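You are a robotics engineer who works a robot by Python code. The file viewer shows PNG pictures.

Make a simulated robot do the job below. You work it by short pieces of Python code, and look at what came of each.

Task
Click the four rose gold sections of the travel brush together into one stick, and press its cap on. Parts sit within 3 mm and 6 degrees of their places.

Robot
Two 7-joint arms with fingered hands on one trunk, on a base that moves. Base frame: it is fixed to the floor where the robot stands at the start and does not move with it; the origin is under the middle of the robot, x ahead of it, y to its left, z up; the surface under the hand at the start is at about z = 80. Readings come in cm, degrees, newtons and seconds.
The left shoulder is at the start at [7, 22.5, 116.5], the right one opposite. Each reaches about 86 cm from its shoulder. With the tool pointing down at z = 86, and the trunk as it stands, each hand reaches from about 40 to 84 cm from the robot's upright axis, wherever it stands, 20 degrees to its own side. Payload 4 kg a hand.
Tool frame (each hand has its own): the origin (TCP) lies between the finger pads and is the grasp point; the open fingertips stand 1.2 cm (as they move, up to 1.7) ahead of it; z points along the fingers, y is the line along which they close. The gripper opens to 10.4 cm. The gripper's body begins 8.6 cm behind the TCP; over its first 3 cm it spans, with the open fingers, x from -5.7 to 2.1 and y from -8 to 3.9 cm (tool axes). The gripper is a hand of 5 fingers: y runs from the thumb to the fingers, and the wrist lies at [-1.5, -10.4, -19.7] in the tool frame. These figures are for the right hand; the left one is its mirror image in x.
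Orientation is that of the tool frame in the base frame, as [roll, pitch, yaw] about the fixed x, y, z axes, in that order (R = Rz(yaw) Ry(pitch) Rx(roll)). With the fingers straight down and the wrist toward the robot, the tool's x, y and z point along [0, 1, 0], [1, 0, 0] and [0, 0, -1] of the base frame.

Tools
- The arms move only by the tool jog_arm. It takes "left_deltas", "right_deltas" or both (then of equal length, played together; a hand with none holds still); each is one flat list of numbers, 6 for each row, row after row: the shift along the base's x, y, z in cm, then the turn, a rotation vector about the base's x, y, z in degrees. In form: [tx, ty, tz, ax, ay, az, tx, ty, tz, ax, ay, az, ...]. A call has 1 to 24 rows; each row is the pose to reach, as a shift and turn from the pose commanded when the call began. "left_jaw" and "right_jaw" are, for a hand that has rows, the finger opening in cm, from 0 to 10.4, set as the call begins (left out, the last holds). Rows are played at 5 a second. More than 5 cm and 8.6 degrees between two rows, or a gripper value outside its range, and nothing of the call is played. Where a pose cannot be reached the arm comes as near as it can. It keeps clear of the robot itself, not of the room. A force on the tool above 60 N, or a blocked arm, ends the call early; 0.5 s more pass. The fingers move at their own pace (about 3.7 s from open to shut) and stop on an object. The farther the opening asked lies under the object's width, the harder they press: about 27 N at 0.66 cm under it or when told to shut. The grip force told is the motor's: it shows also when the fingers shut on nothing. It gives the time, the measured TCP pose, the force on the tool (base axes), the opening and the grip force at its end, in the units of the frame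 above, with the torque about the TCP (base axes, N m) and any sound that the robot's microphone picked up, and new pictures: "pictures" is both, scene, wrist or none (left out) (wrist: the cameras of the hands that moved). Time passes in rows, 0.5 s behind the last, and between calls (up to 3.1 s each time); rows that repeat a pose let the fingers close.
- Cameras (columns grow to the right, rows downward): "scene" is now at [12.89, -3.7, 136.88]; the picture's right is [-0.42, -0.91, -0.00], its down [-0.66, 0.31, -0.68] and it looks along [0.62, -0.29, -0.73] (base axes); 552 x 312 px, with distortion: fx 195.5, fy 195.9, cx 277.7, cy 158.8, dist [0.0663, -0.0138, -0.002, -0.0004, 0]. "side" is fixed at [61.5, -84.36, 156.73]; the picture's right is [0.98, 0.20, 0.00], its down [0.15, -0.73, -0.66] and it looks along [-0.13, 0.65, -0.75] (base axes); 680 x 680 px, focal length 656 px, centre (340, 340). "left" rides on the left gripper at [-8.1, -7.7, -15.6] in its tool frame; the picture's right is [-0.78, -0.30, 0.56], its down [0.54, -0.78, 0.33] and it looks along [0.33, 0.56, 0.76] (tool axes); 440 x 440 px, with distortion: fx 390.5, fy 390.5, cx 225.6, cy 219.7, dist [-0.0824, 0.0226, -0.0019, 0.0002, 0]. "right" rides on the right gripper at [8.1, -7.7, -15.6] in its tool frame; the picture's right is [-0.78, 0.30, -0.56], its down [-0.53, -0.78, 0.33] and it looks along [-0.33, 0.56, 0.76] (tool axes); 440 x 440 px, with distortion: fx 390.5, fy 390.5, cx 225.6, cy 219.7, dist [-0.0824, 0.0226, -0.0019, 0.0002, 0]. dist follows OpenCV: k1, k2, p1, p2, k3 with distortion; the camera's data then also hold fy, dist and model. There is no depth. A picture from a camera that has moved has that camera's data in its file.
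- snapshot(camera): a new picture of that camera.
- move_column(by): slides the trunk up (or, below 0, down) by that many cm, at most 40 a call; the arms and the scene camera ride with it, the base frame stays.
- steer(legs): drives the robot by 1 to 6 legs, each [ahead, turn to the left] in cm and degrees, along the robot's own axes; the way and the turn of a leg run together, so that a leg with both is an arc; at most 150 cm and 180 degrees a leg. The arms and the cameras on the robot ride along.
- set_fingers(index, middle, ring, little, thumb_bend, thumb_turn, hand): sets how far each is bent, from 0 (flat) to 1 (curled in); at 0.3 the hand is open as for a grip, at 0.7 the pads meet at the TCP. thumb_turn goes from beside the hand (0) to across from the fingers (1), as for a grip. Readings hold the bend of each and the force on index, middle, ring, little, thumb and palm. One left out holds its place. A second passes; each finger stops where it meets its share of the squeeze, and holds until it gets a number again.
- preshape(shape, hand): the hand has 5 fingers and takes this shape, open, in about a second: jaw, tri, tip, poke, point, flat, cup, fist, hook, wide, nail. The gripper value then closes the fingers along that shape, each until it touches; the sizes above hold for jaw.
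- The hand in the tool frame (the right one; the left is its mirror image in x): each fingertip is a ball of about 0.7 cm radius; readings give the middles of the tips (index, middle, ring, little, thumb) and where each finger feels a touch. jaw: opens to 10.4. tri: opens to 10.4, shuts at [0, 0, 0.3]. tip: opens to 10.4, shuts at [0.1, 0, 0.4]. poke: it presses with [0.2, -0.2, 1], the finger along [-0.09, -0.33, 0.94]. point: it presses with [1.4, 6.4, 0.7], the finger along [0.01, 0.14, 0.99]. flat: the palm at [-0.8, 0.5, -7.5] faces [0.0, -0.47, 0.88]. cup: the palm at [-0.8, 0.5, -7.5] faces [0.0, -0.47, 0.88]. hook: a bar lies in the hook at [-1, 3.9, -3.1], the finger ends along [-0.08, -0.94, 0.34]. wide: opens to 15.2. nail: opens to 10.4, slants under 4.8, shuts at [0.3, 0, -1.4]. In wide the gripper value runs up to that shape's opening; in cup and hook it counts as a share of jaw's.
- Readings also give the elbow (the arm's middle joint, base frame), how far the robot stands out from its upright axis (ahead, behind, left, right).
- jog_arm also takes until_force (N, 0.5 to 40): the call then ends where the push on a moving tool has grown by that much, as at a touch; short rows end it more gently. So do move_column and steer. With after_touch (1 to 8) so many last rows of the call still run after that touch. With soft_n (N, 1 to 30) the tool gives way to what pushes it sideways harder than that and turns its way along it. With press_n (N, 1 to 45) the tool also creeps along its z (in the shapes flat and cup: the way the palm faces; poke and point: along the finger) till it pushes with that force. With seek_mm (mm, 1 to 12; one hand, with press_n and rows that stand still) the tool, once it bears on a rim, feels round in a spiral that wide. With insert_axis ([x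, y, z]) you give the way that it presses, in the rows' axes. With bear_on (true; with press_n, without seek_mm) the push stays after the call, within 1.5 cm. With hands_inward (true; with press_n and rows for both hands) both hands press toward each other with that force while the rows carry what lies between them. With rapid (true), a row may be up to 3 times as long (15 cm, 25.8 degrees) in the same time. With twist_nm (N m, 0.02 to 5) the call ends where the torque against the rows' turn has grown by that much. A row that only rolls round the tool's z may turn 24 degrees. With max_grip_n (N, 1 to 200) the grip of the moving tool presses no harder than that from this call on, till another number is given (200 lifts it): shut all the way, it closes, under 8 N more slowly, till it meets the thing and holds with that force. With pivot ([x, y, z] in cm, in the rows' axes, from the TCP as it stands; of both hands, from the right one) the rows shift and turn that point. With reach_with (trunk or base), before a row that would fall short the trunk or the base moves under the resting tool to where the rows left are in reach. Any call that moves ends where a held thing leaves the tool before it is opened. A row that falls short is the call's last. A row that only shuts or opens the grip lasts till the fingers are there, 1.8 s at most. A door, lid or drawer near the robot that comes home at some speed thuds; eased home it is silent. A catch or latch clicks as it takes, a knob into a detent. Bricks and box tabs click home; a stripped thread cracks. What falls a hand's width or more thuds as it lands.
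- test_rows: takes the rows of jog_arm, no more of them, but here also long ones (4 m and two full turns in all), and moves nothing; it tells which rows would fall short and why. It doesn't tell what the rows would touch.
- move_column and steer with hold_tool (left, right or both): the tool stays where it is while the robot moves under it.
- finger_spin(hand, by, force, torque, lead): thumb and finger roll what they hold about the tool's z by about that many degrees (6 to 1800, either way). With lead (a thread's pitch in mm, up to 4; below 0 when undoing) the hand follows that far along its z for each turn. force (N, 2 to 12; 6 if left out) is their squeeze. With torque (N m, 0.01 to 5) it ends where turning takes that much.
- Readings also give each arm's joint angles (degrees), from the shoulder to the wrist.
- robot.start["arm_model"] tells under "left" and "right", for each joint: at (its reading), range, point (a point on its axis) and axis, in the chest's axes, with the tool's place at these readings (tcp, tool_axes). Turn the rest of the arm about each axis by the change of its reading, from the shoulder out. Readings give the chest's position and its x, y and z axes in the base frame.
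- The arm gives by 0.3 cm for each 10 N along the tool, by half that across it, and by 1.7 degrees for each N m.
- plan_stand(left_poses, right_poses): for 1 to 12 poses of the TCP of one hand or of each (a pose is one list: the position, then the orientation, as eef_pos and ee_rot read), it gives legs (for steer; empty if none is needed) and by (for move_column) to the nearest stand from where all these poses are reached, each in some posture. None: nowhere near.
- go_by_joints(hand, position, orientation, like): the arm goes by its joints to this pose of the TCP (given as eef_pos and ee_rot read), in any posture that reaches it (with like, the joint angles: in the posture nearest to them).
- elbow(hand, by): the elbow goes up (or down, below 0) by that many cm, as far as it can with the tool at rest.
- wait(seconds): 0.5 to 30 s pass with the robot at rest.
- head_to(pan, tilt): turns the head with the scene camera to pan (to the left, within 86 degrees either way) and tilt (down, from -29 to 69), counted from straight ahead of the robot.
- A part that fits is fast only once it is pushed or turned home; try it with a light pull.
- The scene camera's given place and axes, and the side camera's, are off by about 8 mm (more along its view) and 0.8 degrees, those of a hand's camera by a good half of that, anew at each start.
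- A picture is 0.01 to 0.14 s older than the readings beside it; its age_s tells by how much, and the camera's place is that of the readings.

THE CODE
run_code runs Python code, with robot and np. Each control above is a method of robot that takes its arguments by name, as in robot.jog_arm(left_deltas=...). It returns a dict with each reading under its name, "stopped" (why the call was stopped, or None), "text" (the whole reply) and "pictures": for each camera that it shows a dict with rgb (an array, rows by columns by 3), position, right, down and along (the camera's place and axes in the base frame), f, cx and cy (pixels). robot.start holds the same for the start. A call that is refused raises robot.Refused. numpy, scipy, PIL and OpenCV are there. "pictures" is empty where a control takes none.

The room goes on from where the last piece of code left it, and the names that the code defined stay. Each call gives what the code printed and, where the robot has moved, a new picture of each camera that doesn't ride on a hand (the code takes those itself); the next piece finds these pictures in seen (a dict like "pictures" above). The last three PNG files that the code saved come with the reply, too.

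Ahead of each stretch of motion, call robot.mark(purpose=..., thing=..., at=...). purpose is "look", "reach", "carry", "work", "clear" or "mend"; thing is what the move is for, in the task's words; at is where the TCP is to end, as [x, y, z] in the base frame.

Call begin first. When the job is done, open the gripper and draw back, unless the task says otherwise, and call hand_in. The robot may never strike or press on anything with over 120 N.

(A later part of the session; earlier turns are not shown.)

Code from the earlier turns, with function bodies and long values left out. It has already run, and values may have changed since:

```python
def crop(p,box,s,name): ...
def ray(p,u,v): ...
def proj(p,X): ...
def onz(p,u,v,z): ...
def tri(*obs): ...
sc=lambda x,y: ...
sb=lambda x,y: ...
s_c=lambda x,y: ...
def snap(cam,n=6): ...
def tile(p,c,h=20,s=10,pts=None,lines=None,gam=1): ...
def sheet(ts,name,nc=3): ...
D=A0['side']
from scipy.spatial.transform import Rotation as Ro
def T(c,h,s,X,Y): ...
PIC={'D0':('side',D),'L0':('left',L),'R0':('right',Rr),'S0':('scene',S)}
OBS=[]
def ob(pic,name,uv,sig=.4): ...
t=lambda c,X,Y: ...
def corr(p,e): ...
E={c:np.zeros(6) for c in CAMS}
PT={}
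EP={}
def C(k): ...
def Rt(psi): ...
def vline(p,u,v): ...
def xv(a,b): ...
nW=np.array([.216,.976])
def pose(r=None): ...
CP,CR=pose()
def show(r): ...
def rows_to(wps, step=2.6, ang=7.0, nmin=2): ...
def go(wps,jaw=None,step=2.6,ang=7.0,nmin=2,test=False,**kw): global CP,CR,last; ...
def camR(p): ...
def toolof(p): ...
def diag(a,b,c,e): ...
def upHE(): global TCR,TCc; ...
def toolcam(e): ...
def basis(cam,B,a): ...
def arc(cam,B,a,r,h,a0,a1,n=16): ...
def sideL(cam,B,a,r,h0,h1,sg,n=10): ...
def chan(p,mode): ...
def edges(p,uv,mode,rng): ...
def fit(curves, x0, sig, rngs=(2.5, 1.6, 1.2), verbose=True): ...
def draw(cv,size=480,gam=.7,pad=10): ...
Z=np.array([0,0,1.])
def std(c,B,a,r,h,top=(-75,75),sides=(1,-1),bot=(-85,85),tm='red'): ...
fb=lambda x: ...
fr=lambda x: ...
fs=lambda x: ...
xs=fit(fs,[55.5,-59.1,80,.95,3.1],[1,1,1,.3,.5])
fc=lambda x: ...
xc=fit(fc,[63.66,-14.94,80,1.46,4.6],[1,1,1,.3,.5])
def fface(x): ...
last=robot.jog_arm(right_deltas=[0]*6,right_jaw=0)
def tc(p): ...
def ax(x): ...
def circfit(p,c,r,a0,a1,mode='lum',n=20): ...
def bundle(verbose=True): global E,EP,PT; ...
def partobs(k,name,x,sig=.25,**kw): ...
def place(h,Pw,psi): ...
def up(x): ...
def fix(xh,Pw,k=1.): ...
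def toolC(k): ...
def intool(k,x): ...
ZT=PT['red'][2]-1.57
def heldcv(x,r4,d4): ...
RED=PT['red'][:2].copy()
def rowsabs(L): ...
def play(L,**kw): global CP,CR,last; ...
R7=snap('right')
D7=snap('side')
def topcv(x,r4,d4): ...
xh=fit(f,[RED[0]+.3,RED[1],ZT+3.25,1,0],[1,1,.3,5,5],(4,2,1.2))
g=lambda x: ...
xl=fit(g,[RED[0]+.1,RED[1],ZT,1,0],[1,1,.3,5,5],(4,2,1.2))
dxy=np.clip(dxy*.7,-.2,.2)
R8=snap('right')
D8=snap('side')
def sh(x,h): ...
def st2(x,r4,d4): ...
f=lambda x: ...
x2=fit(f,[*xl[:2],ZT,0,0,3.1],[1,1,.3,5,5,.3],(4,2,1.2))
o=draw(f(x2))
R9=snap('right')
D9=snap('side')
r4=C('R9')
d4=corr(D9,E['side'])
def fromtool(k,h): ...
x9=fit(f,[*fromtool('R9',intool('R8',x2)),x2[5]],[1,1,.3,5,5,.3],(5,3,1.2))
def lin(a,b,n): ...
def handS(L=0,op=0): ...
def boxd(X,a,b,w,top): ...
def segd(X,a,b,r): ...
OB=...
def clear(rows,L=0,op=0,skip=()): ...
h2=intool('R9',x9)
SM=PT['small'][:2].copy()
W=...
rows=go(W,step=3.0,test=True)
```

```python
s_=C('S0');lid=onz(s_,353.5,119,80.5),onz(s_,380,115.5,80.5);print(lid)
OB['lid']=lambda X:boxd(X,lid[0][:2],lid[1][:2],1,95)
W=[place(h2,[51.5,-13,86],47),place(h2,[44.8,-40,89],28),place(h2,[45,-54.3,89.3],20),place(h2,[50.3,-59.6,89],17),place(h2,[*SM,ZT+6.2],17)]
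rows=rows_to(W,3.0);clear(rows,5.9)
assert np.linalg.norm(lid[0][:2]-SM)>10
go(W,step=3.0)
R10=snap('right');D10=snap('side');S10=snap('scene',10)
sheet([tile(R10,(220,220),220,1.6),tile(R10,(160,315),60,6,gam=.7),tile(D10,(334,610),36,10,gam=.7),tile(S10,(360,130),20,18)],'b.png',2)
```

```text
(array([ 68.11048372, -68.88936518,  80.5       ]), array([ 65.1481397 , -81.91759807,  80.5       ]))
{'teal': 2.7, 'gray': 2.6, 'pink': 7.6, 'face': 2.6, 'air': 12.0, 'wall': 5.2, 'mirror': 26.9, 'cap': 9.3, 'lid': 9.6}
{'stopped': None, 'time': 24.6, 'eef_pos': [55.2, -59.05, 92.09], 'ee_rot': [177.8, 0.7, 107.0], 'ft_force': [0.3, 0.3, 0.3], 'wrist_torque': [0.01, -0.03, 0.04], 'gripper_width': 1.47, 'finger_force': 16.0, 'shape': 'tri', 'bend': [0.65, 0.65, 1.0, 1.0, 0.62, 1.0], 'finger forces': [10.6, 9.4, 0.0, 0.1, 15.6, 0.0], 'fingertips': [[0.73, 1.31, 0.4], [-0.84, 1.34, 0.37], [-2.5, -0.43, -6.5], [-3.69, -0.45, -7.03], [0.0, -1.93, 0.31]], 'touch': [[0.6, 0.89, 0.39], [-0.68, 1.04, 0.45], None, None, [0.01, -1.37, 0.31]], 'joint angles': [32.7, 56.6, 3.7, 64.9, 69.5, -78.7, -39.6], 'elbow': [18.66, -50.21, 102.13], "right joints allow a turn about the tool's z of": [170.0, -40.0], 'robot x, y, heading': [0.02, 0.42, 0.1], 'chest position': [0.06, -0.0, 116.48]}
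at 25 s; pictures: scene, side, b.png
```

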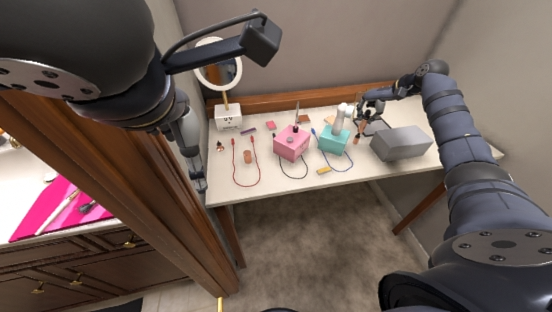

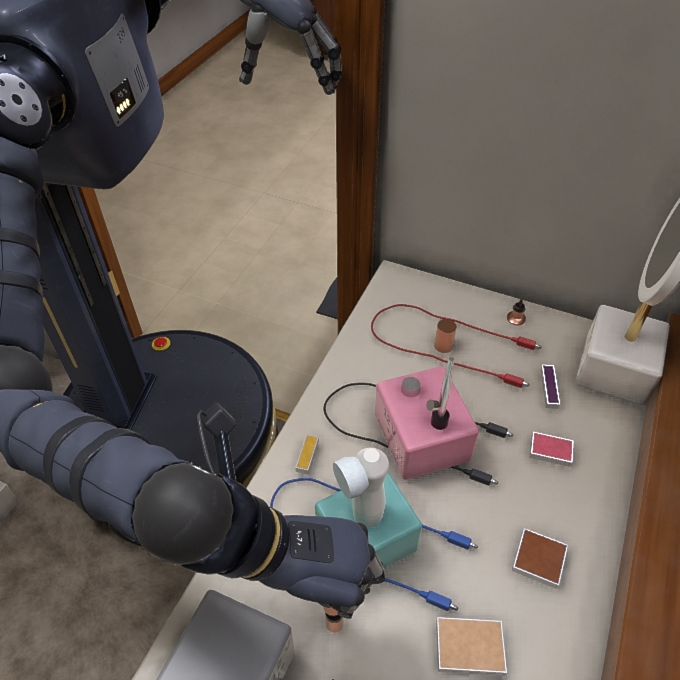

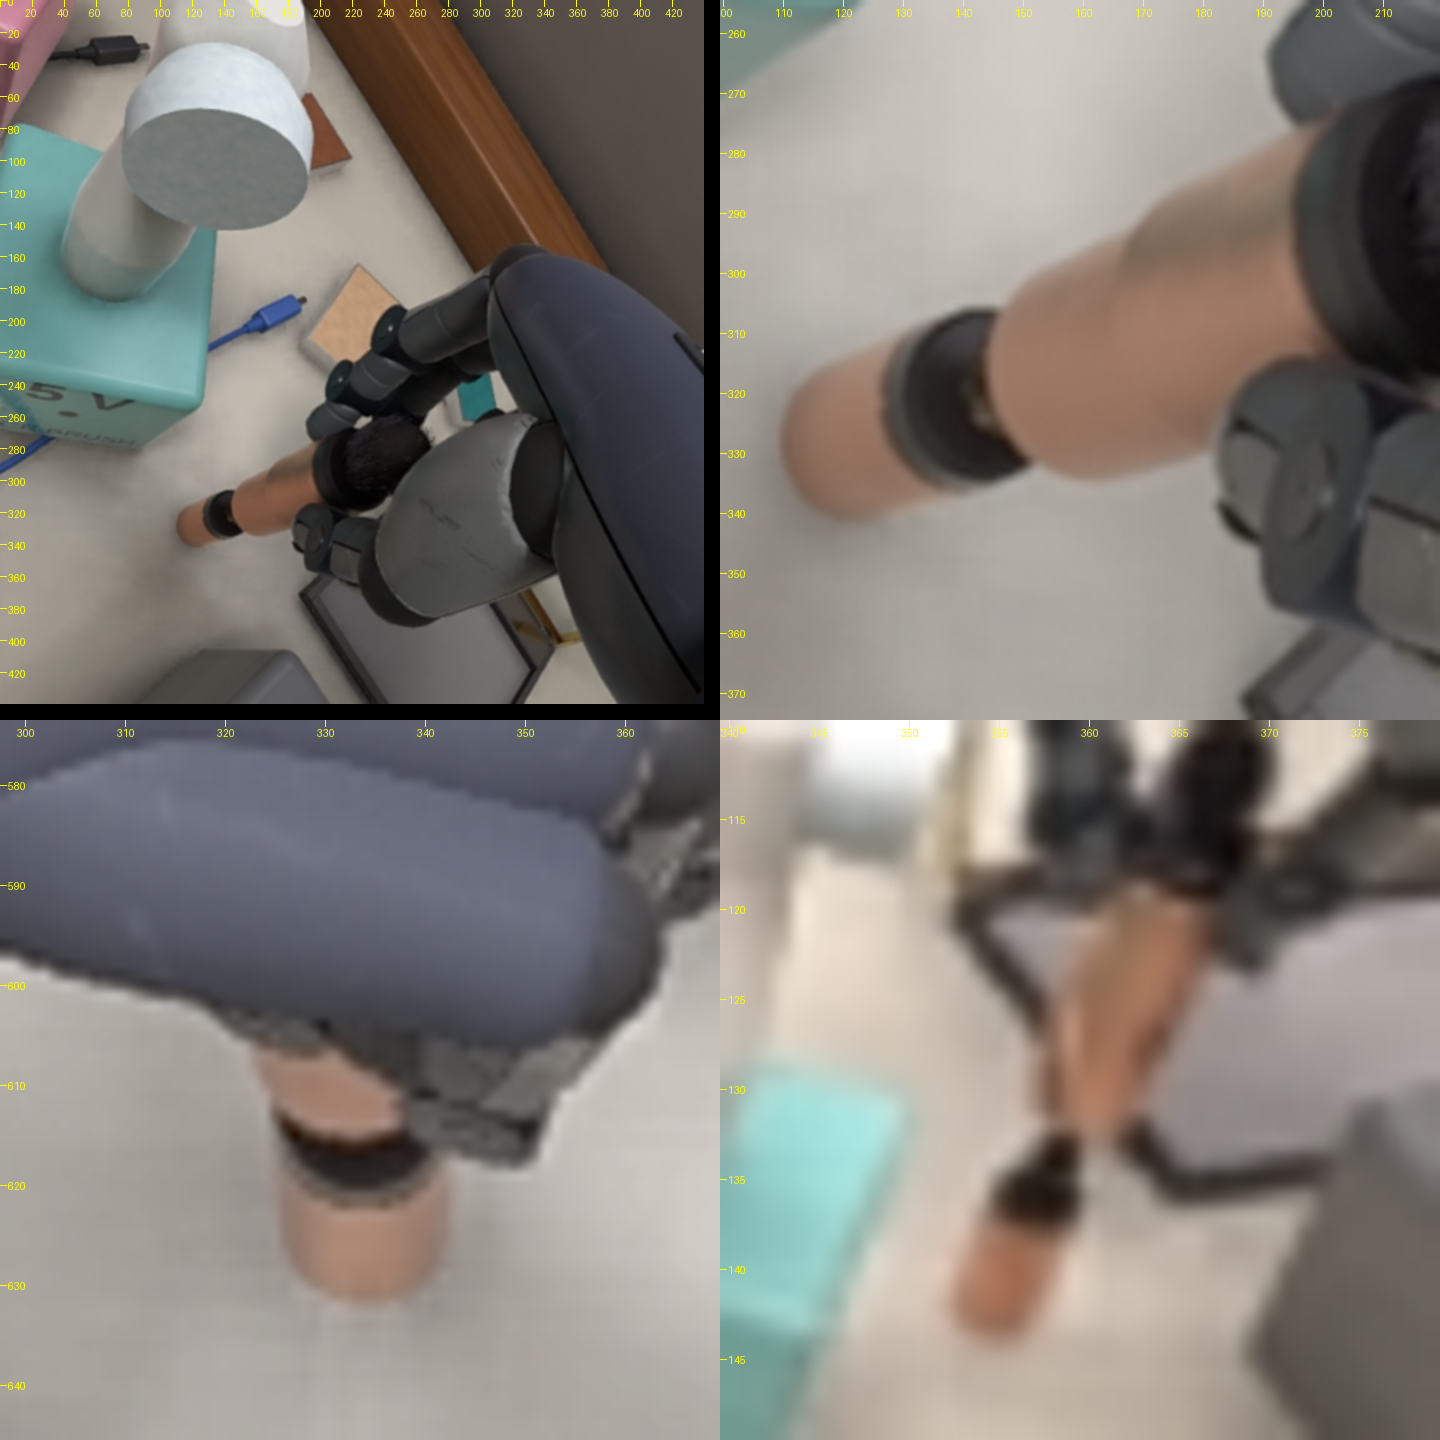

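```python
PIC['R10']=('right',R10);xs[:3]=[*PT['small'][:2],ZT]
o=partobs('R10','small',xs);ob('R10','blue',(175.5,194.3),.9);bundle(False);print(EP['R10'],PT['small'])
r4=C('R10');d4=corr(D10,E['side'])
def topR(x,r4): return std(r4,x[:3],up(x),1.25,3.14,top=(-70,20),sides=(-1,),bot=None)+[(r4,arc(r4,x[:3],up(x),1.25,4.14,-70,30),'lum')]
g=lambda x:std(r4,x[:3],Z,.93,3.14)+std(corr(D,E['side']) if 0 else dD0,x[:3],Z,.93,3.14)
dD0=C('D0');xs_=fit(g,[*PT['small'][:2],ZT],[1,1,.1])
f=lambda x:topR(sh(x,3.13),r4)+std(r4,x[:3],up(x),1.09,2.9,top=None,bot=None)+[(r4,arc(r4,x[:3],up(x),1.09,0,-35,35),'red'),(d4,arc(d4,x[:3],up(x),1.09,0,-45,25),'red')]
x0=fromtool('R10',h2);print(x0)
xh=fit(f,x0,[1,1,.1,5,5],(3,2,1.2));print(intool('R10',xh),'offset',xh[:3]-xs_, xh[:2]-PT['small'][:2])
sheet(draw(f(xh)+g(xs_)),'a.png',4)
```

```text
[ 55.116 -59.085] sd [0.007 0.007] rms px 0.42 50 / 52
[ 0.2581056  -0.09956286 -0.87170019  1.23079712 -0.49777734 -1.07142701] [ 55.64951462 -59.03229073  80.71641345]
[ 55.519 -58.845  80.113] sd [0.01  0.011 0.032] rms px 0.56 63 / 104
[ 54.88501473 -58.81542236  86.94240643  -0.14445336  -0.42074706]
[ 55.073 -58.82   86.677  -0.698   0.053] sd [0.021 0.01  0.044 0.106 0.124] rms px 0.5 78 / 94
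[-0.09561734 -0.21161005  6.15016644  0.39728455 -1.89331847] offset [-0.44628503  0.02483638  6.5642143 ] [-0.57670725  0.21206833]
at 25 s; pictures: a.png
```

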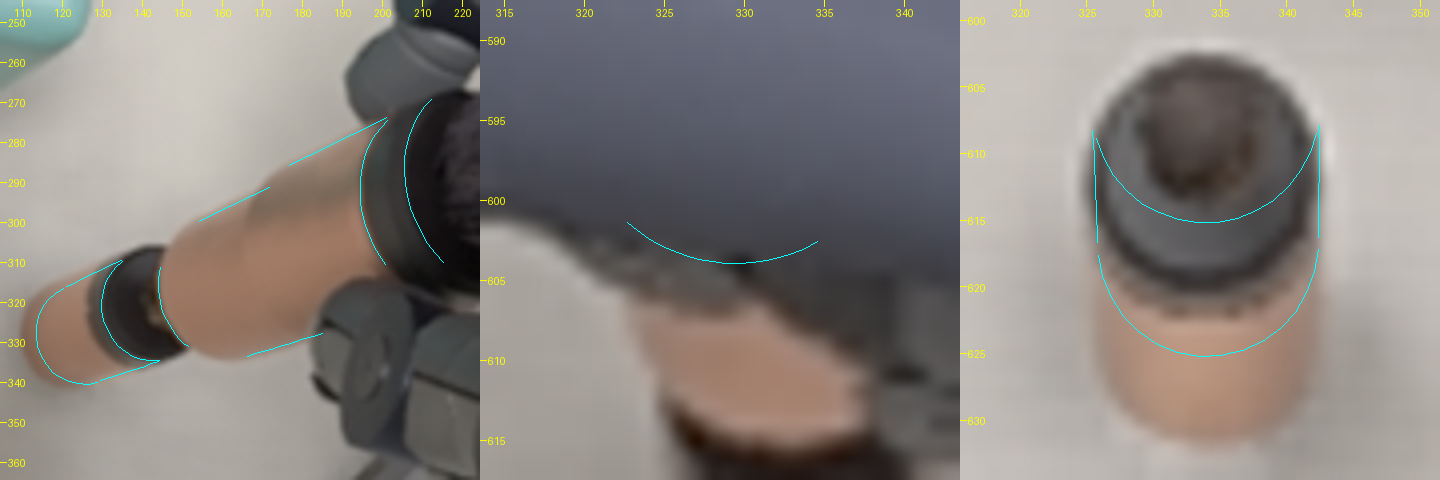

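```python
OBS.pop();bundle(False);print(EP['R10'],PT['small'],E)
r4=C('R10');d4=corr(D10,E['side']);dD0=C('D0')
xs_=fit(g,[*PT['small'][:2],ZT],[1,1,.1])
x0=fromtool('R10',h2);print(x0)
xh=fit(f,x0,[1,1,.1,5,5],(3,2,1.2));print(intool('R10',xh),'offset',xh[:3]-xs_, xh[:2]-PT['small'][:2],toolC('R10')[0],CP)
sheet(draw(f(xh)+g(xs_)),'a.png',4)
```

```text
[ 0.07321957 -0.00470758  0.01889019  0.01366339  0.10779562 -0.02628212] [ 55.25993895 -59.18769346  81.50466356] {'side': array([-0.51225048, -0.29305169,  0.60157723,  0.08386674,  0.22740762,  0.32681851]), 'left': array([ 0.22753758, -0.08013018, -0.21159222,  0.21947101,  0.15185453,  0.35964285]), 'right': array([ 0.41036657, -0.19669156, -0.34518751, -0.144832  ,  0.26566453, -0.15834528]), 'scene': array([ 0.38665877,  0.45642346,  1.20644892, -0.28063313,  0.0193975 , -0.71160651])}
[ 55.267 -59.186  79.911] sd [0.006 0.005 0.017] rms px 0.37 100 / 104
[ 55.10706048 -59.30368339  86.13586344   0.0362579   -0.16760932]
[ 55.196 -59.313  86.113  -1.02    1.047] sd [0.01  0.006 0.018 0.093 0.11 ] rms px 0.37 86 / 94
[-0.06856285 -0.29511912  5.90339158 -0.4476482  -1.61188003] offset [-0.07101441 -0.12673358  6.20205995] [-0.06435738 -0.1254664 ] [ 55.20708213 -59.14592962  92.02192813] [ 55.39811123 -59.08387782  92.04924695]
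at 25 s; pictures: a.png
```

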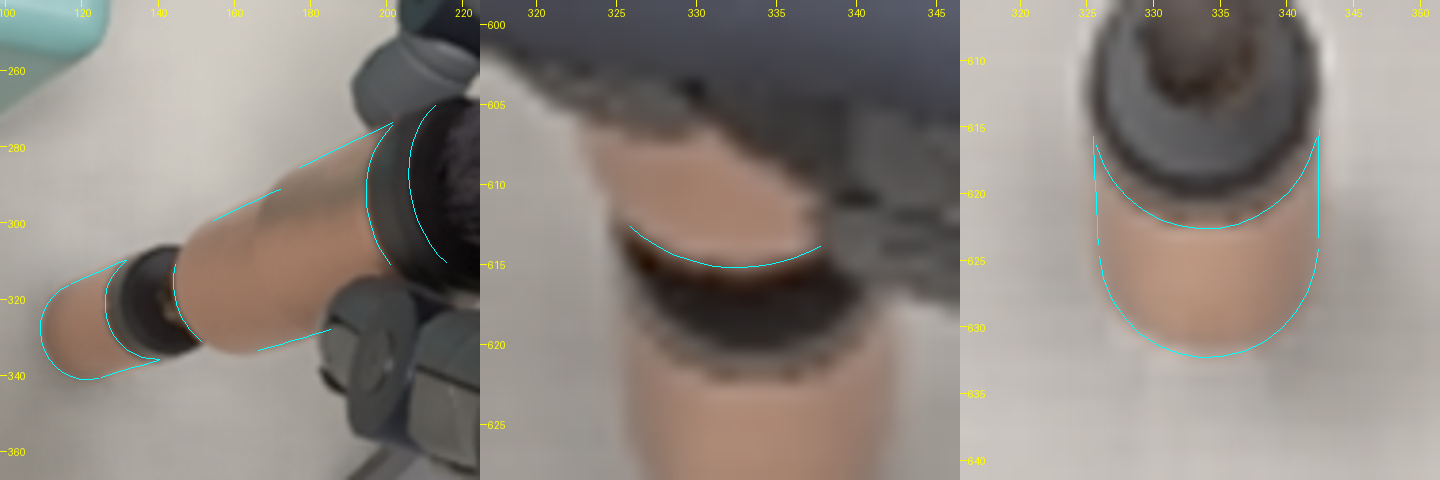

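```python
ZT=79.92;SM=xs_[:2].copy();h2=intool('R10',xh)
go([fix(xh,[*SM,ZT+4.2],.7)],step=.8)
R11=snap('right');D11=snap('side');PIC['R11']=('right',R11);xs[:3]=[*SM,ZT]
o=partobs('R11','small',xs,top=None);bundle(False)
r4=C('R11');d4=corr(D11,E['side']);dD0=C('D0')
g=lambda x:std(r4,x[:3],Z,.93,3.14,top=None)+std(dD0,x[:3],Z,.93,3.14)
xs_=fit(g,[*PT['small'][:2],ZT],[1,1,.1])
x0=fromtool('R11',h2);print(x0)
xh=fit(f,x0,[1,1,.1,5,5],(2.5,1.5,1.2));print(intool('R11',xh),'offset',xh[:3]-xs_, xh[:2]-PT['small'][:2],toolC('R11')[0],CP)
sheet(draw(f(xh)+g(xs_),600),'a.png',3)
```

```text
{'stopped': None, 'time': 26.0, 'eef_pos': [55.42, -59.24, 90.1], 'ee_rot': [178.5, 0.1, 106.9], 'ft_force': [-0.2, 0.0, -0.3], 'wrist_torque': [-0.02, -0.03, 0.0], 'gripper_width': 1.47, 'finger_force': 15.8, 'shape': 'tri', 'bend': [0.65, 0.65, 1.0, 1.0, 0.62, 1.0], 'finger forces': [10.6, 9.3, 0.1, 0.0, 15.6, 0.0], 'fingertips': [[0.73, 1.31, 0.4], [-0.84, 1.34, 0.37], [-2.5, -0.43, -6.5], [-3.69, -0.45, -7.03], [0.0, -1.93, 0.31]], 'touch': [[0.68, 0.85, 0.38], [-0.68, 1.01, 0.39], None, None, [-0.04, -1.38, 0.3]], 'joint angles': [32.5, 55.4, 3.1, 62.7, 69.1, -77.5, -41.0], 'elbow': [18.81, -49.46, 101.54], "right joints allow a turn about the tool's z of": [160.0, -40.0], 'robot x, y, heading': [0.02, 0.42, 0.1], 'chest position': [0.07, -0.01, 116.48]}
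[ 55.272 -59.092] sd [0.01  0.007] rms px 0.44 36 / 36
[ 55.279 -59.161  79.918] sd [0.006 0.006 0.02 ] rms px 0.36 85 / 88
[ 55.27991366 -59.19554134  84.13870589  -0.11695225   0.64640447]
[ 55.41  -59.237  83.879   0.091   0.314] sd [0.015 0.008 0.032 0.1   0.111] rms px 0.49 84 / 94
[-0.14538041 -0.1899817   6.1660175  -0.06852059 -1.71307122] offset [ 0.13101305 -0.07578707  3.96106567] [ 0.14026427 -0.0766834 ] [ 55.3845053  -59.06953136  90.04759837] [ 55.54310586 -59.03309109  90.05556548]
at 26 s; pictures: scene, side, a.png
```

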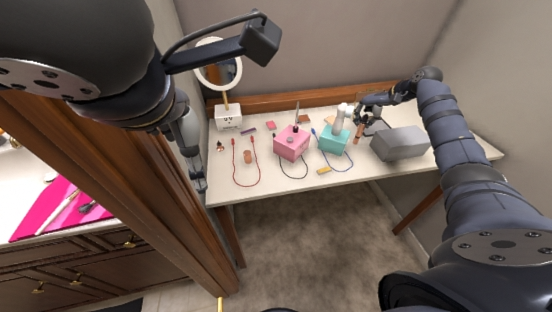

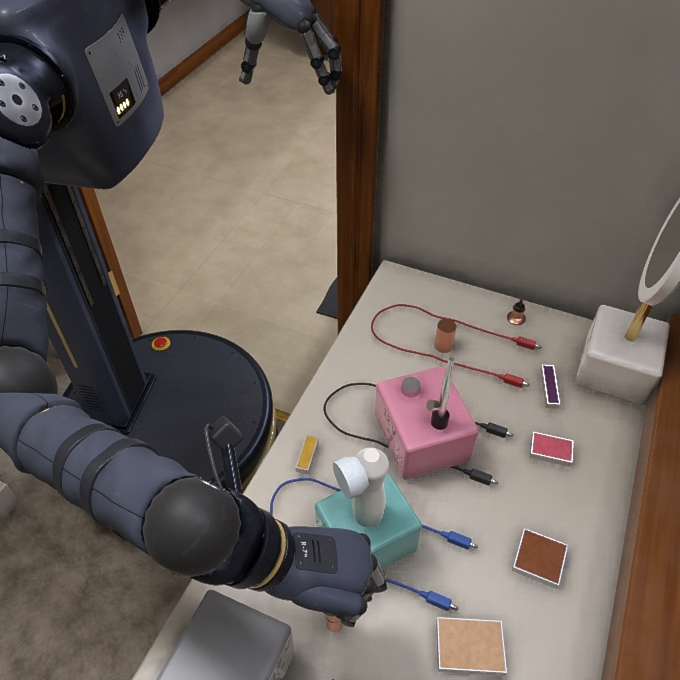

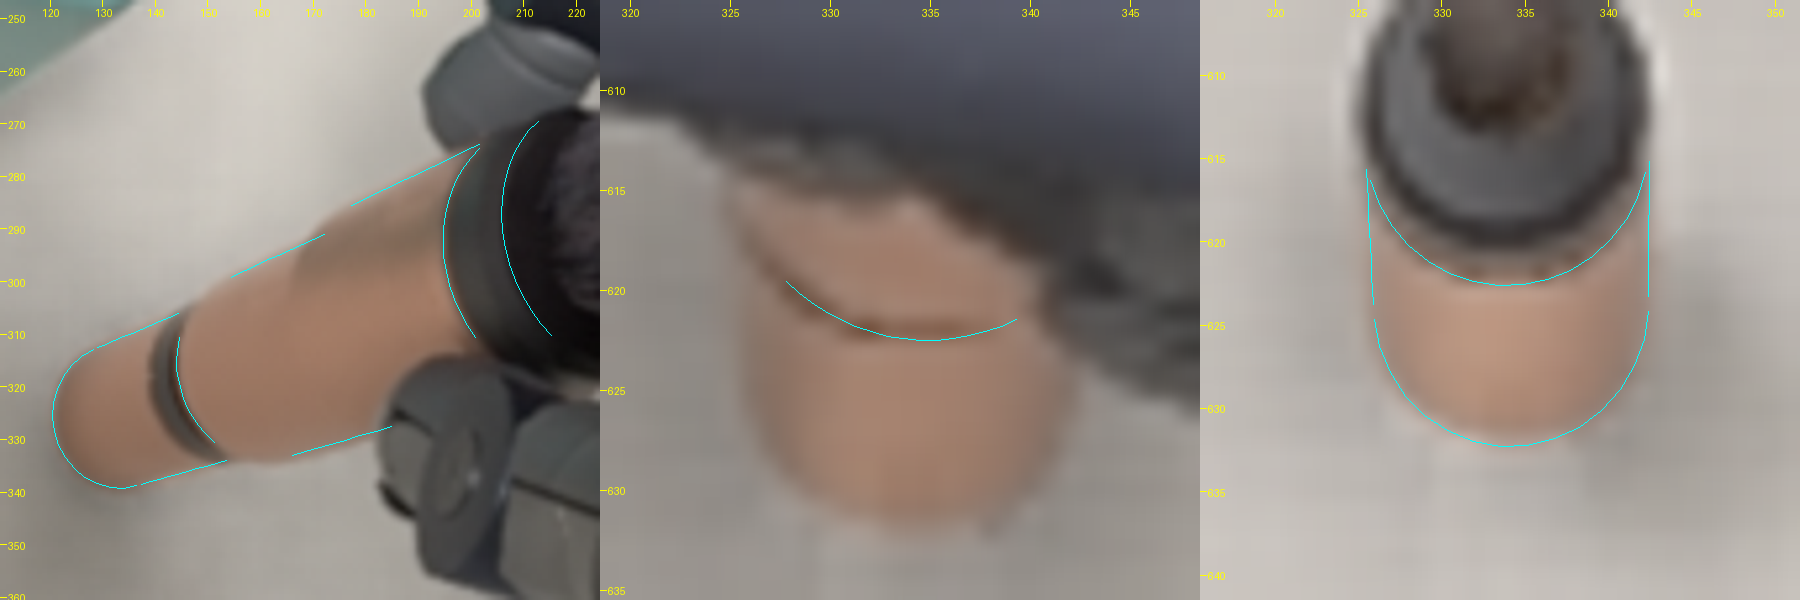

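```python
g1=lambda x:std(r4,np.r_[x,ZT],Z,.93,3.14,top=(-60,60));y=fit(g1,xs_[:2],[1,1],(1.5,1.2))
f1=lambda x:f(x)[:-1];xh=fit(f1,x0,[1,1,.005,5,5],(1.5,1.2));print('offset',xh[:2]-y)
assert np.linalg.norm(xh[:2]-y)<.2
robot.mark(purpose='work',thing='click the joined sections onto the small-brush section',at=[55.4,-59.1,88.8])
play([fix(xh,[*y,ZT+h],.5) for h in (4.05,3.85,3.65,3.45,3.25)],until_force=4)
R12=snap('right');D12=snap('side')
sheet([tile(R12,(170,305),60,6,gam=.7),tile(D12,(334,620),24,15,gam=.7)],'b.png')
```

```text
[ 55.258 -59.153] sd [0.006 0.006] rms px 0.41 52 / 52
[ 55.297 -59.193  84.14   -0.222   0.574] sd [0.007 0.008 0.005 0.093 0.102] rms px 0.44 72 / 78
offset [ 0.03847764 -0.03976882]
{'stopped': None, 'time': 27.3, 'eef_pos': [55.52, -59.0, 89.07], 'ee_rot': [178.3, -0.4, 107.0], 'ft_force': [-1.1, 0.1, 0.8], 'wrist_torque': [0.0, 0.02, 0.03], 'gripper_width': 1.48, 'finger_force': 16.0, 'shape': 'tri', 'bend': [0.65, 0.65, 1.0, 1.0, 0.62, 1.0], 'finger forces': [10.6, 9.3, 0.0, 0.0, 16.0, 0.1], 'fingertips': [[0.73, 1.31, 0.4], [-0.84, 1.34, 0.37], [-2.5, -0.43, -6.5], [-3.69, -0.45, -7.03], [0.0, -1.93, 0.31]], 'touch': [[0.56, 0.84, 0.36], [-0.7, 0.98, 0.41], None, None, [0.05, -1.39, 0.34]], 'joint angles': [32.2, 54.8, 3.2, 61.6, 69.4, -76.7, -42.0], 'elbow': [18.82, -49.51, 101.49], "right joints allow a turn about the tool's z of": [160.0, -30.0], 'robot x, y, heading': [0.02, 0.42, 0.1], 'chest position': [0.08, -0.01, 116.48]}
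at 27 s; pictures: scene, side, b.png
```

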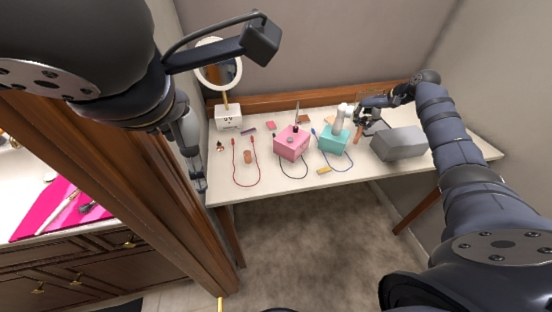

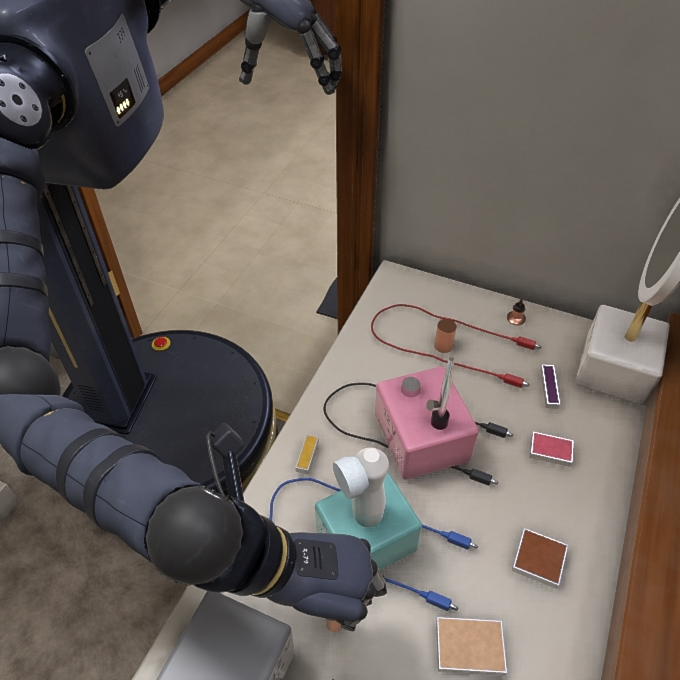

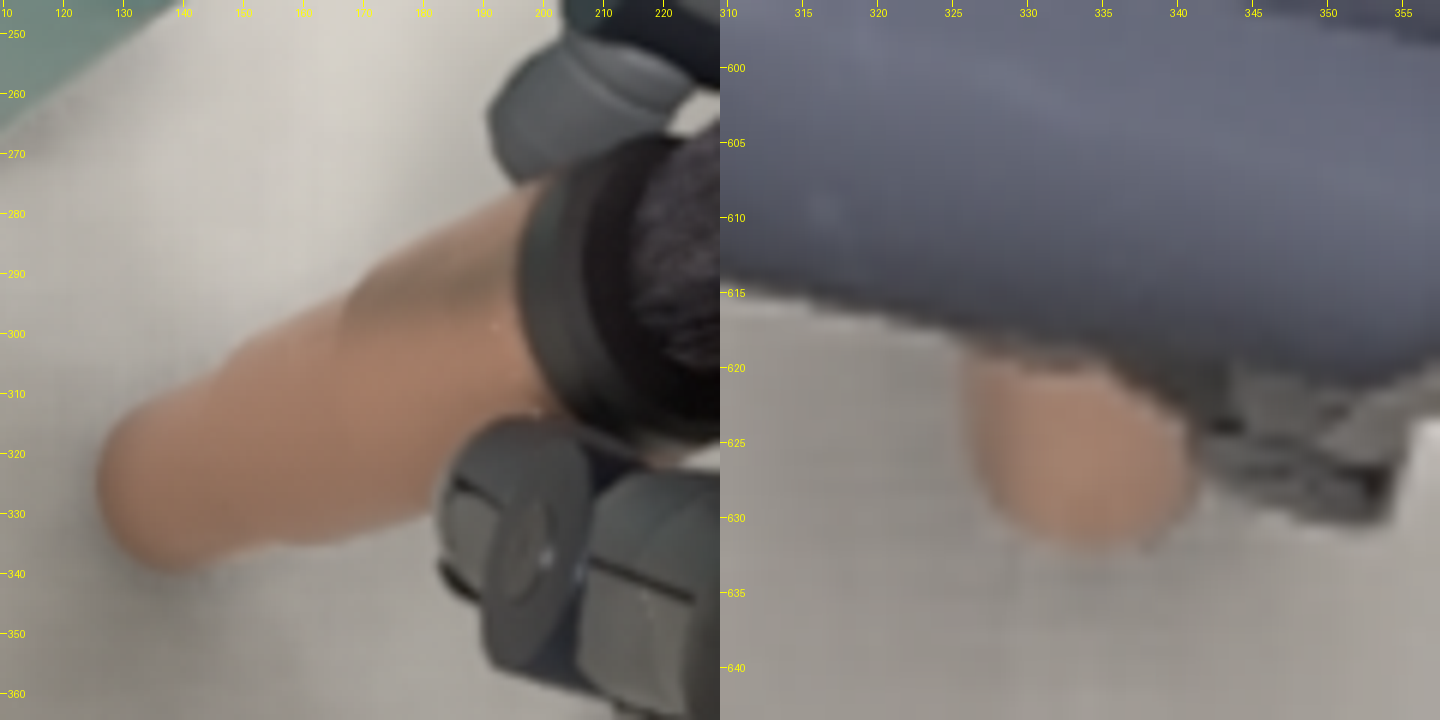

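```python
play([(CP+[0,0,-.14*(i+1)],CR) for i in range(7)],until_force=14)
R13=snap('right');D13=snap('side')
sheet([tile(R13,(170,305),60,6,gam=.7),tile(D13,(334,620),24,15,gam=.7)],'b.png')
```

```text
{'stopped': None, 'time': 28.9, 'eef_pos': [55.54, -59.01, 88.95], 'ee_rot': [177.9, -0.1, 106.9], 'ft_force': [1.3, -0.3, 9.9], 'wrist_torque': [0.03, -0.02, 0.04], 'gripper_width': 1.54, 'finger_force': 15.5, 'shape': 'tri', 'bend': [0.65, 0.65, 1.0, 1.0, 0.62, 1.0], 'finger forces': [11.1, 10.3, 0.0, 0.1, 16.9, 0.0], 'fingertips': [[0.73, 1.31, 0.4], [-0.84, 1.34, 0.37], [-2.5, -0.43, -6.5], [-3.69, -0.45, -7.03], [-0.13, -1.8, 0.19]], 'touch': [[0.62, 0.93, 0.41], [-0.68, 0.96, 0.42], None, None, [0.05, -1.42, 0.28]], 'joint angles': [31.8, 54.5, 3.4, 61.6, 69.4, -76.1, -42.2], 'elbow': [18.54, -49.69, 100.88], "right joints allow a turn about the tool's z of": [160.0, -30.0], 'robot x, y, heading': [0.02, 0.42, 0.1], 'chest position': [-0.1, 0.08, 116.39], 'heard': 'snap'}
at 29 s; pictures: scene, side, b.png
```

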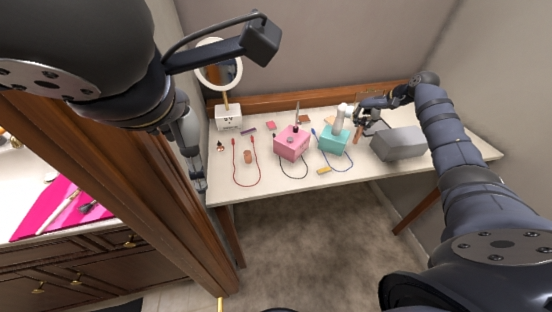

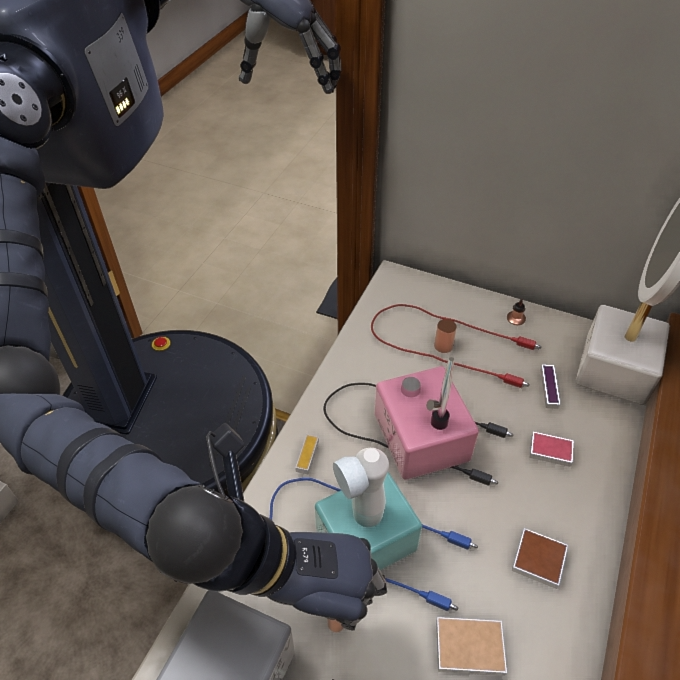

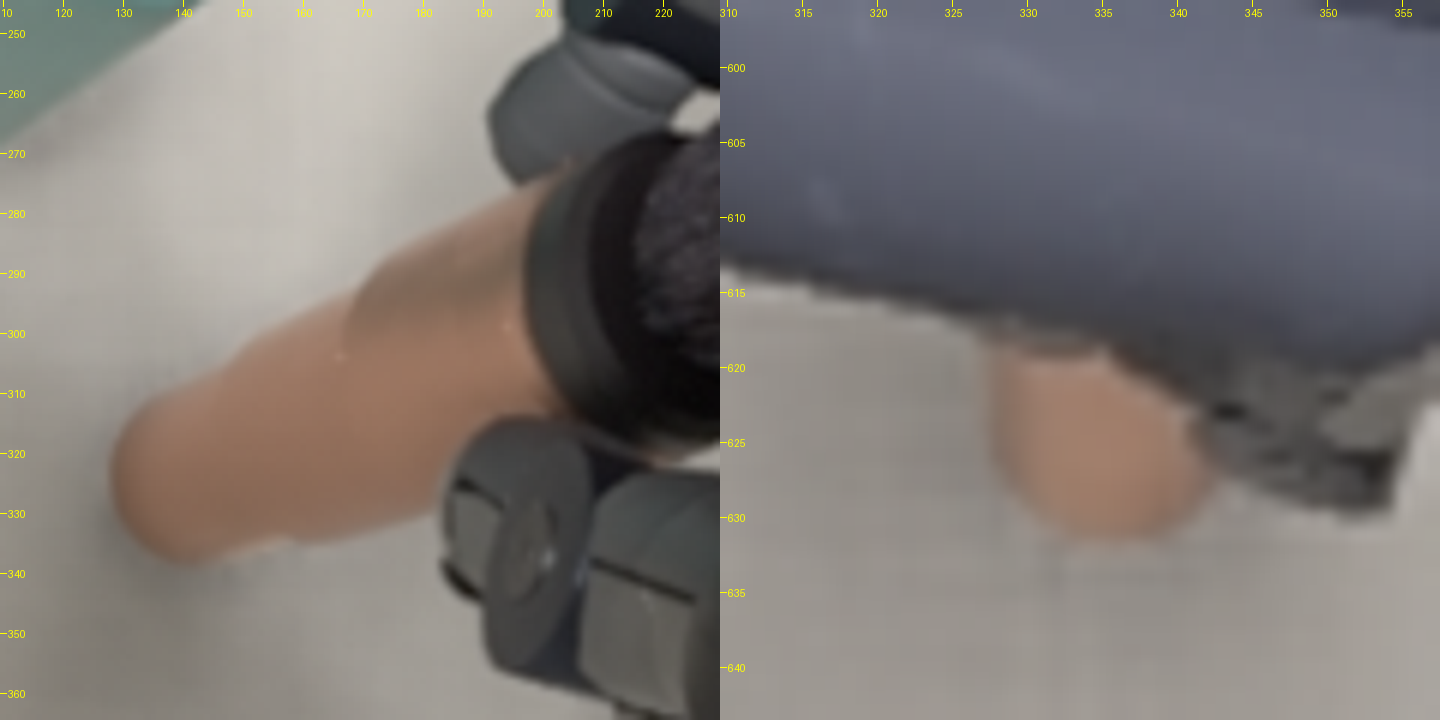

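```python
robot.mark(purpose='carry',thing='three joined sections onto the foot section',at=[74.5,-7.0,92.0])
play([(CP+[0,0,h],CR) for h in(.5,1.0,1.8,3,4.2,5)])
R14=snap('right');D14=snap('side');PIC['R14']=('right',R14)
r4=C('R14');d4=corr(D14,E['side'])
def st3R(x,r4,p1=3.13): return topR(sh(x,3.13+p1),r4)+std(r4,sh(x,p1)[:3],up(x),1.09,2.9,top=None,bot=None)+std(r4,x[:3],up(x),.93,2.9,top=None,bot=None)
f=lambda x:st3R(x,r4,x[5])+[(r4,arc(r4,x[:3],up(x),.93,0,-85,85),'rose'),(d4,arc(d4,x[:3],up(x),.93,0,-70,50),'rose')]
x0=sh(fromtool('R14',h2),-3.13)
x3=fit(f,[*x0,3.13],[1,1,.1,5,5,.3],(3,2,1.2));h3=intool('R14',x3);print(h3)
o=draw(f(x3))
cs=[C(k) for k in('D0','L0','R1','R2')]
fB=lambda x:sum([[(c,arc(c,x[:3],Z,x[3],0,-100,100),'rose'),(c,arc(c,x[:3],Z,x[4],x[5],-60,60),'red')] for c in cs],[])
xB=fit(fB,[*PT['foot'][:2],ZT,1.53,.9,3.0],[1,1,.2,.3,.3,.5],(3,2,1.2))
print('tip',tri((cs[0],521.5,298.5),(cs[1],285.4,100.2),(cs[2],338,21),(cs[3],403.3,6)))
sheet(o+draw(fB(xB)),'a.png',3)
```

```text
{'stopped': None, 'time': 30.5, 'eef_pos': [55.73, -59.18, 93.22], 'ee_rot': [178.2, -0.2, 107.0], 'ft_force': [0.3, -1.2, -0.2], 'wrist_torque': [-0.02, -0.01, 0.01], 'gripper_width': 1.53, 'finger_force': 15.8, 'shape': 'tri', 'bend': [0.65, 0.65, 1.0, 1.0, 0.62, 1.0], 'finger forces': [10.8, 9.5, 0.1, 0.0, 15.9, 0.1], 'fingertips': [[0.73, 1.31, 0.4], [-0.92, 1.46, 0.38], [-2.5, -0.43, -6.5], [-3.69, -0.45, -7.03], [-0.13, -1.8, 0.19]], 'touch': [[0.61, 1.01, 0.41], [-0.67, 0.96, 0.48], None, None, [0.01, -1.34, 0.27]], 'joint angles': [36.2, 56.6, 2.3, 63.1, 69.3, -80.7, -39.4], 'elbow': [19.48, -50.32, 103.02], "right joints allow a turn about the tool's z of": [160.0, -40.0], 'robot x, y, heading': [0.02, 0.41, 0.1], 'chest position': [0.03, -0.11, 116.54]}
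[ 55.524 -59.228  84.077  -2.576   1.701   3.922] sd [0.009 0.007 0.021 0.365 0.158 0.13 ] rms px 0.4 101 / 114
[-0.16120154 -0.40314199  8.97761657 -2.63959526  0.16233803]
[74.426 -7.032 80.007  1.475  1.613  3.153] sd [0.016 0.017 0.014 0.011 0.044 0.034] rms px 0.4 97 / 128
tip (array([74.42, -7.07, 84.49]), [0.04, 0.01, 0.04, 0.03])
at 30 s; pictures: scene, side, a.png
```

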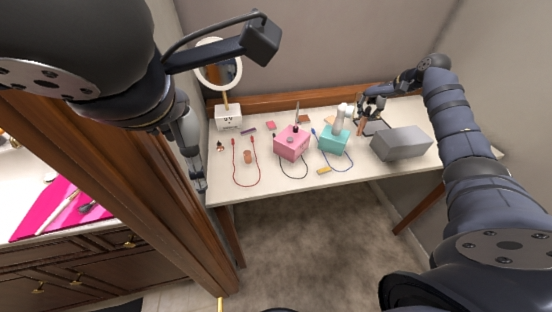

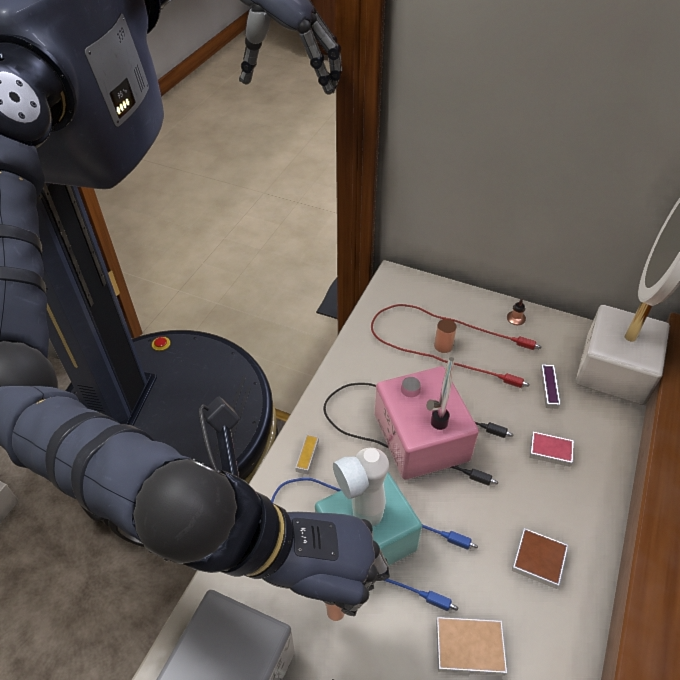

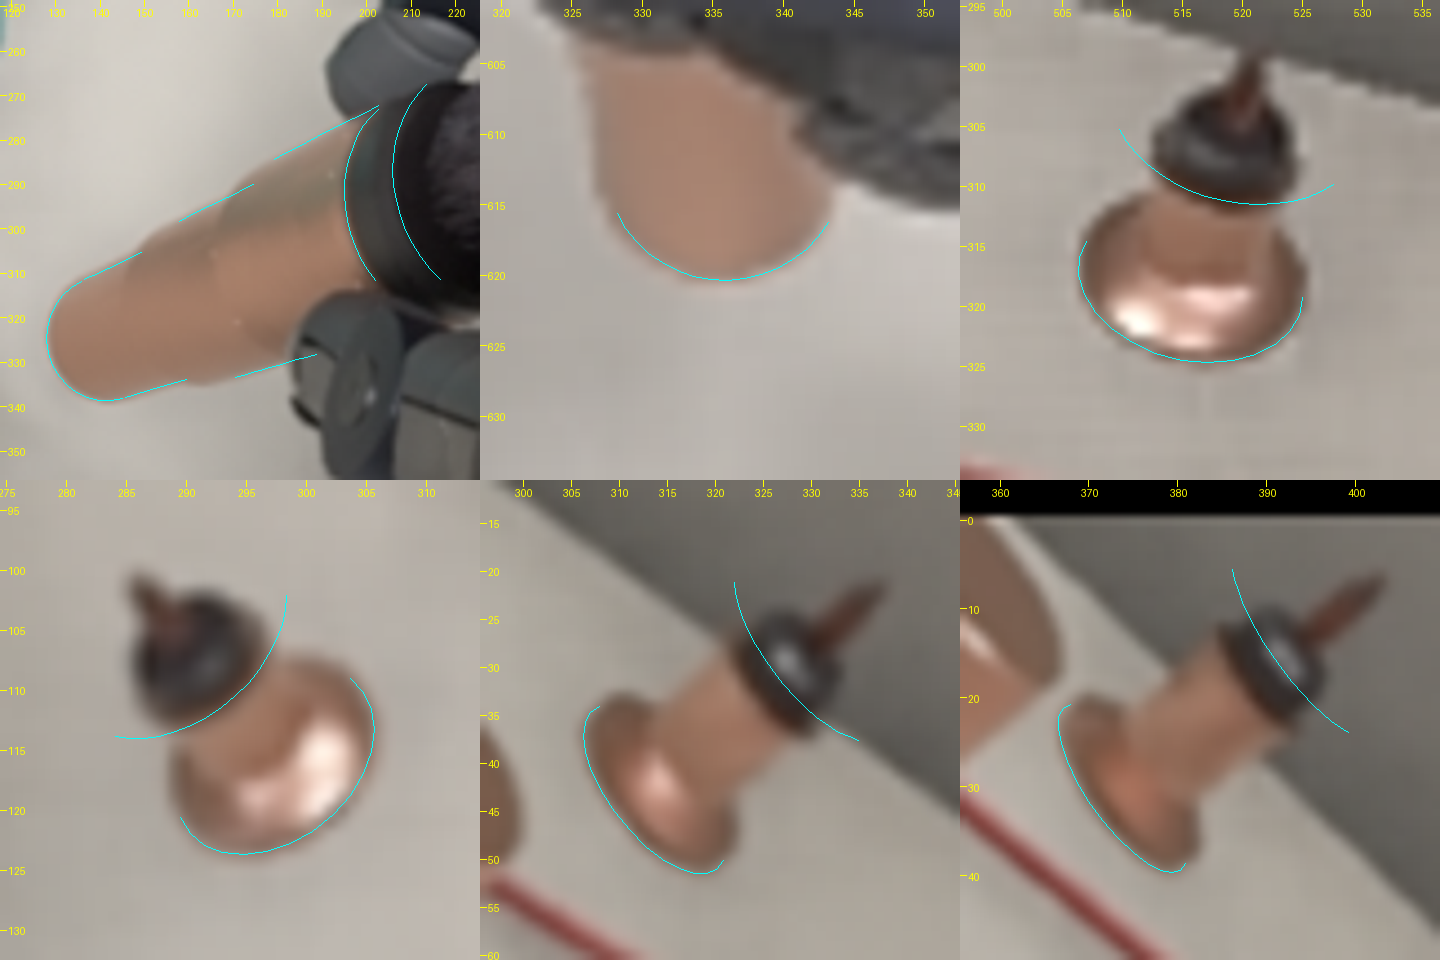

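```python
x3=fit(f,[*x0,3.13],[1,1,.1,5,5,.001],(3,2,1.2));h3=intool('R14',x3);print(h3)
xB=fit(fB,[74.43,-7.03,ZT,1.5,.9,2.4],[1,1,.2,.3,.1,.5],(2,1.5,1.2))
sheet(draw(fB(xB)),'a.png',4)
BS=xB[:2].copy()
W=[place(h3,[56,-58.5,97],17),place(h3,[59,-51,103.5],18),place(h3,[65,-33,103.5],22),place(h3,[72,-13,95],26),place(h3,[74.2,-7.6,89],26),place(h3,[*BS,ZT+5.5],26)]
rows=go(W,step=3.4,test=True);clear(rows,9);print((CP+rows[:,:3]).round(1),np.linalg.norm(np.diff(rows[:,:3],axis=0),axis=1).max())
for psi in (15,20,26,32,40):
    p,R=place(h3,[*BS,ZT+2.4],psi);H=handS(9,1.5);X=R.apply(H[:,:3])+p;dd=OB['wall'](X)-H[:,3];print(psi,dd.min().round(2),H[dd.argmin()],dd[-2].round(2))
```

```text
[ 55.507 -59.223  84.092  -0.177   0.653   3.13 ] sd [0.009 0.007 0.022 0.076 0.072 0.001] rms px 0.46 102 / 114
[-0.1509544  -0.4169105   8.96274798 -0.93384597 -1.82262666]
[74.424 -7.035 80.006  1.474  1.003  2.415] sd [0.014 0.014 0.013 0.01  0.02  0.018] rms px 0.26 126 / 128
24 every row is in reach
right fingertips at the last pose, as now bent (base frame): [[75.4, -5.7, 94.1], [76.2, -7.1, 94.1], [75.2, -9.6, 100.9], [75.6, -10.7, 101.3], [73.0, -7.8, 94.1]]
{'teal': 2.5, 'gray': 4.1, 'pink': 14.0, 'face': 3.2, 'air': 2.3, 'wall': 1.7, 'mirror': 7.5, 'cap': 11.4, 'lid': 9.6}
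[[ 55.5 -59.   94.9]
 [ 55.6 -59.   98.2]
 [ 55.8 -58.8 101.7]
 [ 56.  -58.6 104.8]
 [ 56.4 -57.9 107.5]
 [ 57.4 -55.5 110.3]
 [ 58.6 -52.3 112.2]
 [ 59.7 -49.4 112.5]
 [ 60.8 -46.3 112.5]
 [ 61.9 -42.9 112.5]
 [ 63.  -39.5 112.5]
 [ 64.1 -36.1 112.5]
 [ 65.1 -32.9 112.5]
 [ 66.2 -29.7 112.2]
 [ 67.3 -26.5 111.3]
 [ 68.4 -23.3 110.1]
 [ 69.5 -20.2 108.6]
 [ 70.5 -17.3 106.9]
 [ 71.5 -14.5 105.1]
 [ 72.5 -11.9 103.2]
 [ 73.6  -9.3 100.9]
 [ 74.3  -7.6  98.1]
 [ 74.5  -7.1  95.7]
 [ 74.5  -7.   94.4]] 3.8901953719219504
15 0.94 [  8.5  -8.4 -16.5   2.3] 5.0
20 1.67 [ 1.2    5.075 -3.     1.1  ] 4.98
26 1.31 [ 1.2    5.075 -3.     1.1  ] 4.96
32 0.99 [ 1.2    5.075 -3.     1.1  ] 4.94
40 0.64 [ 1.2    5.075 -3.     1.1  ] 4.92
at 30 s; pictures: scene, side, a.png
```

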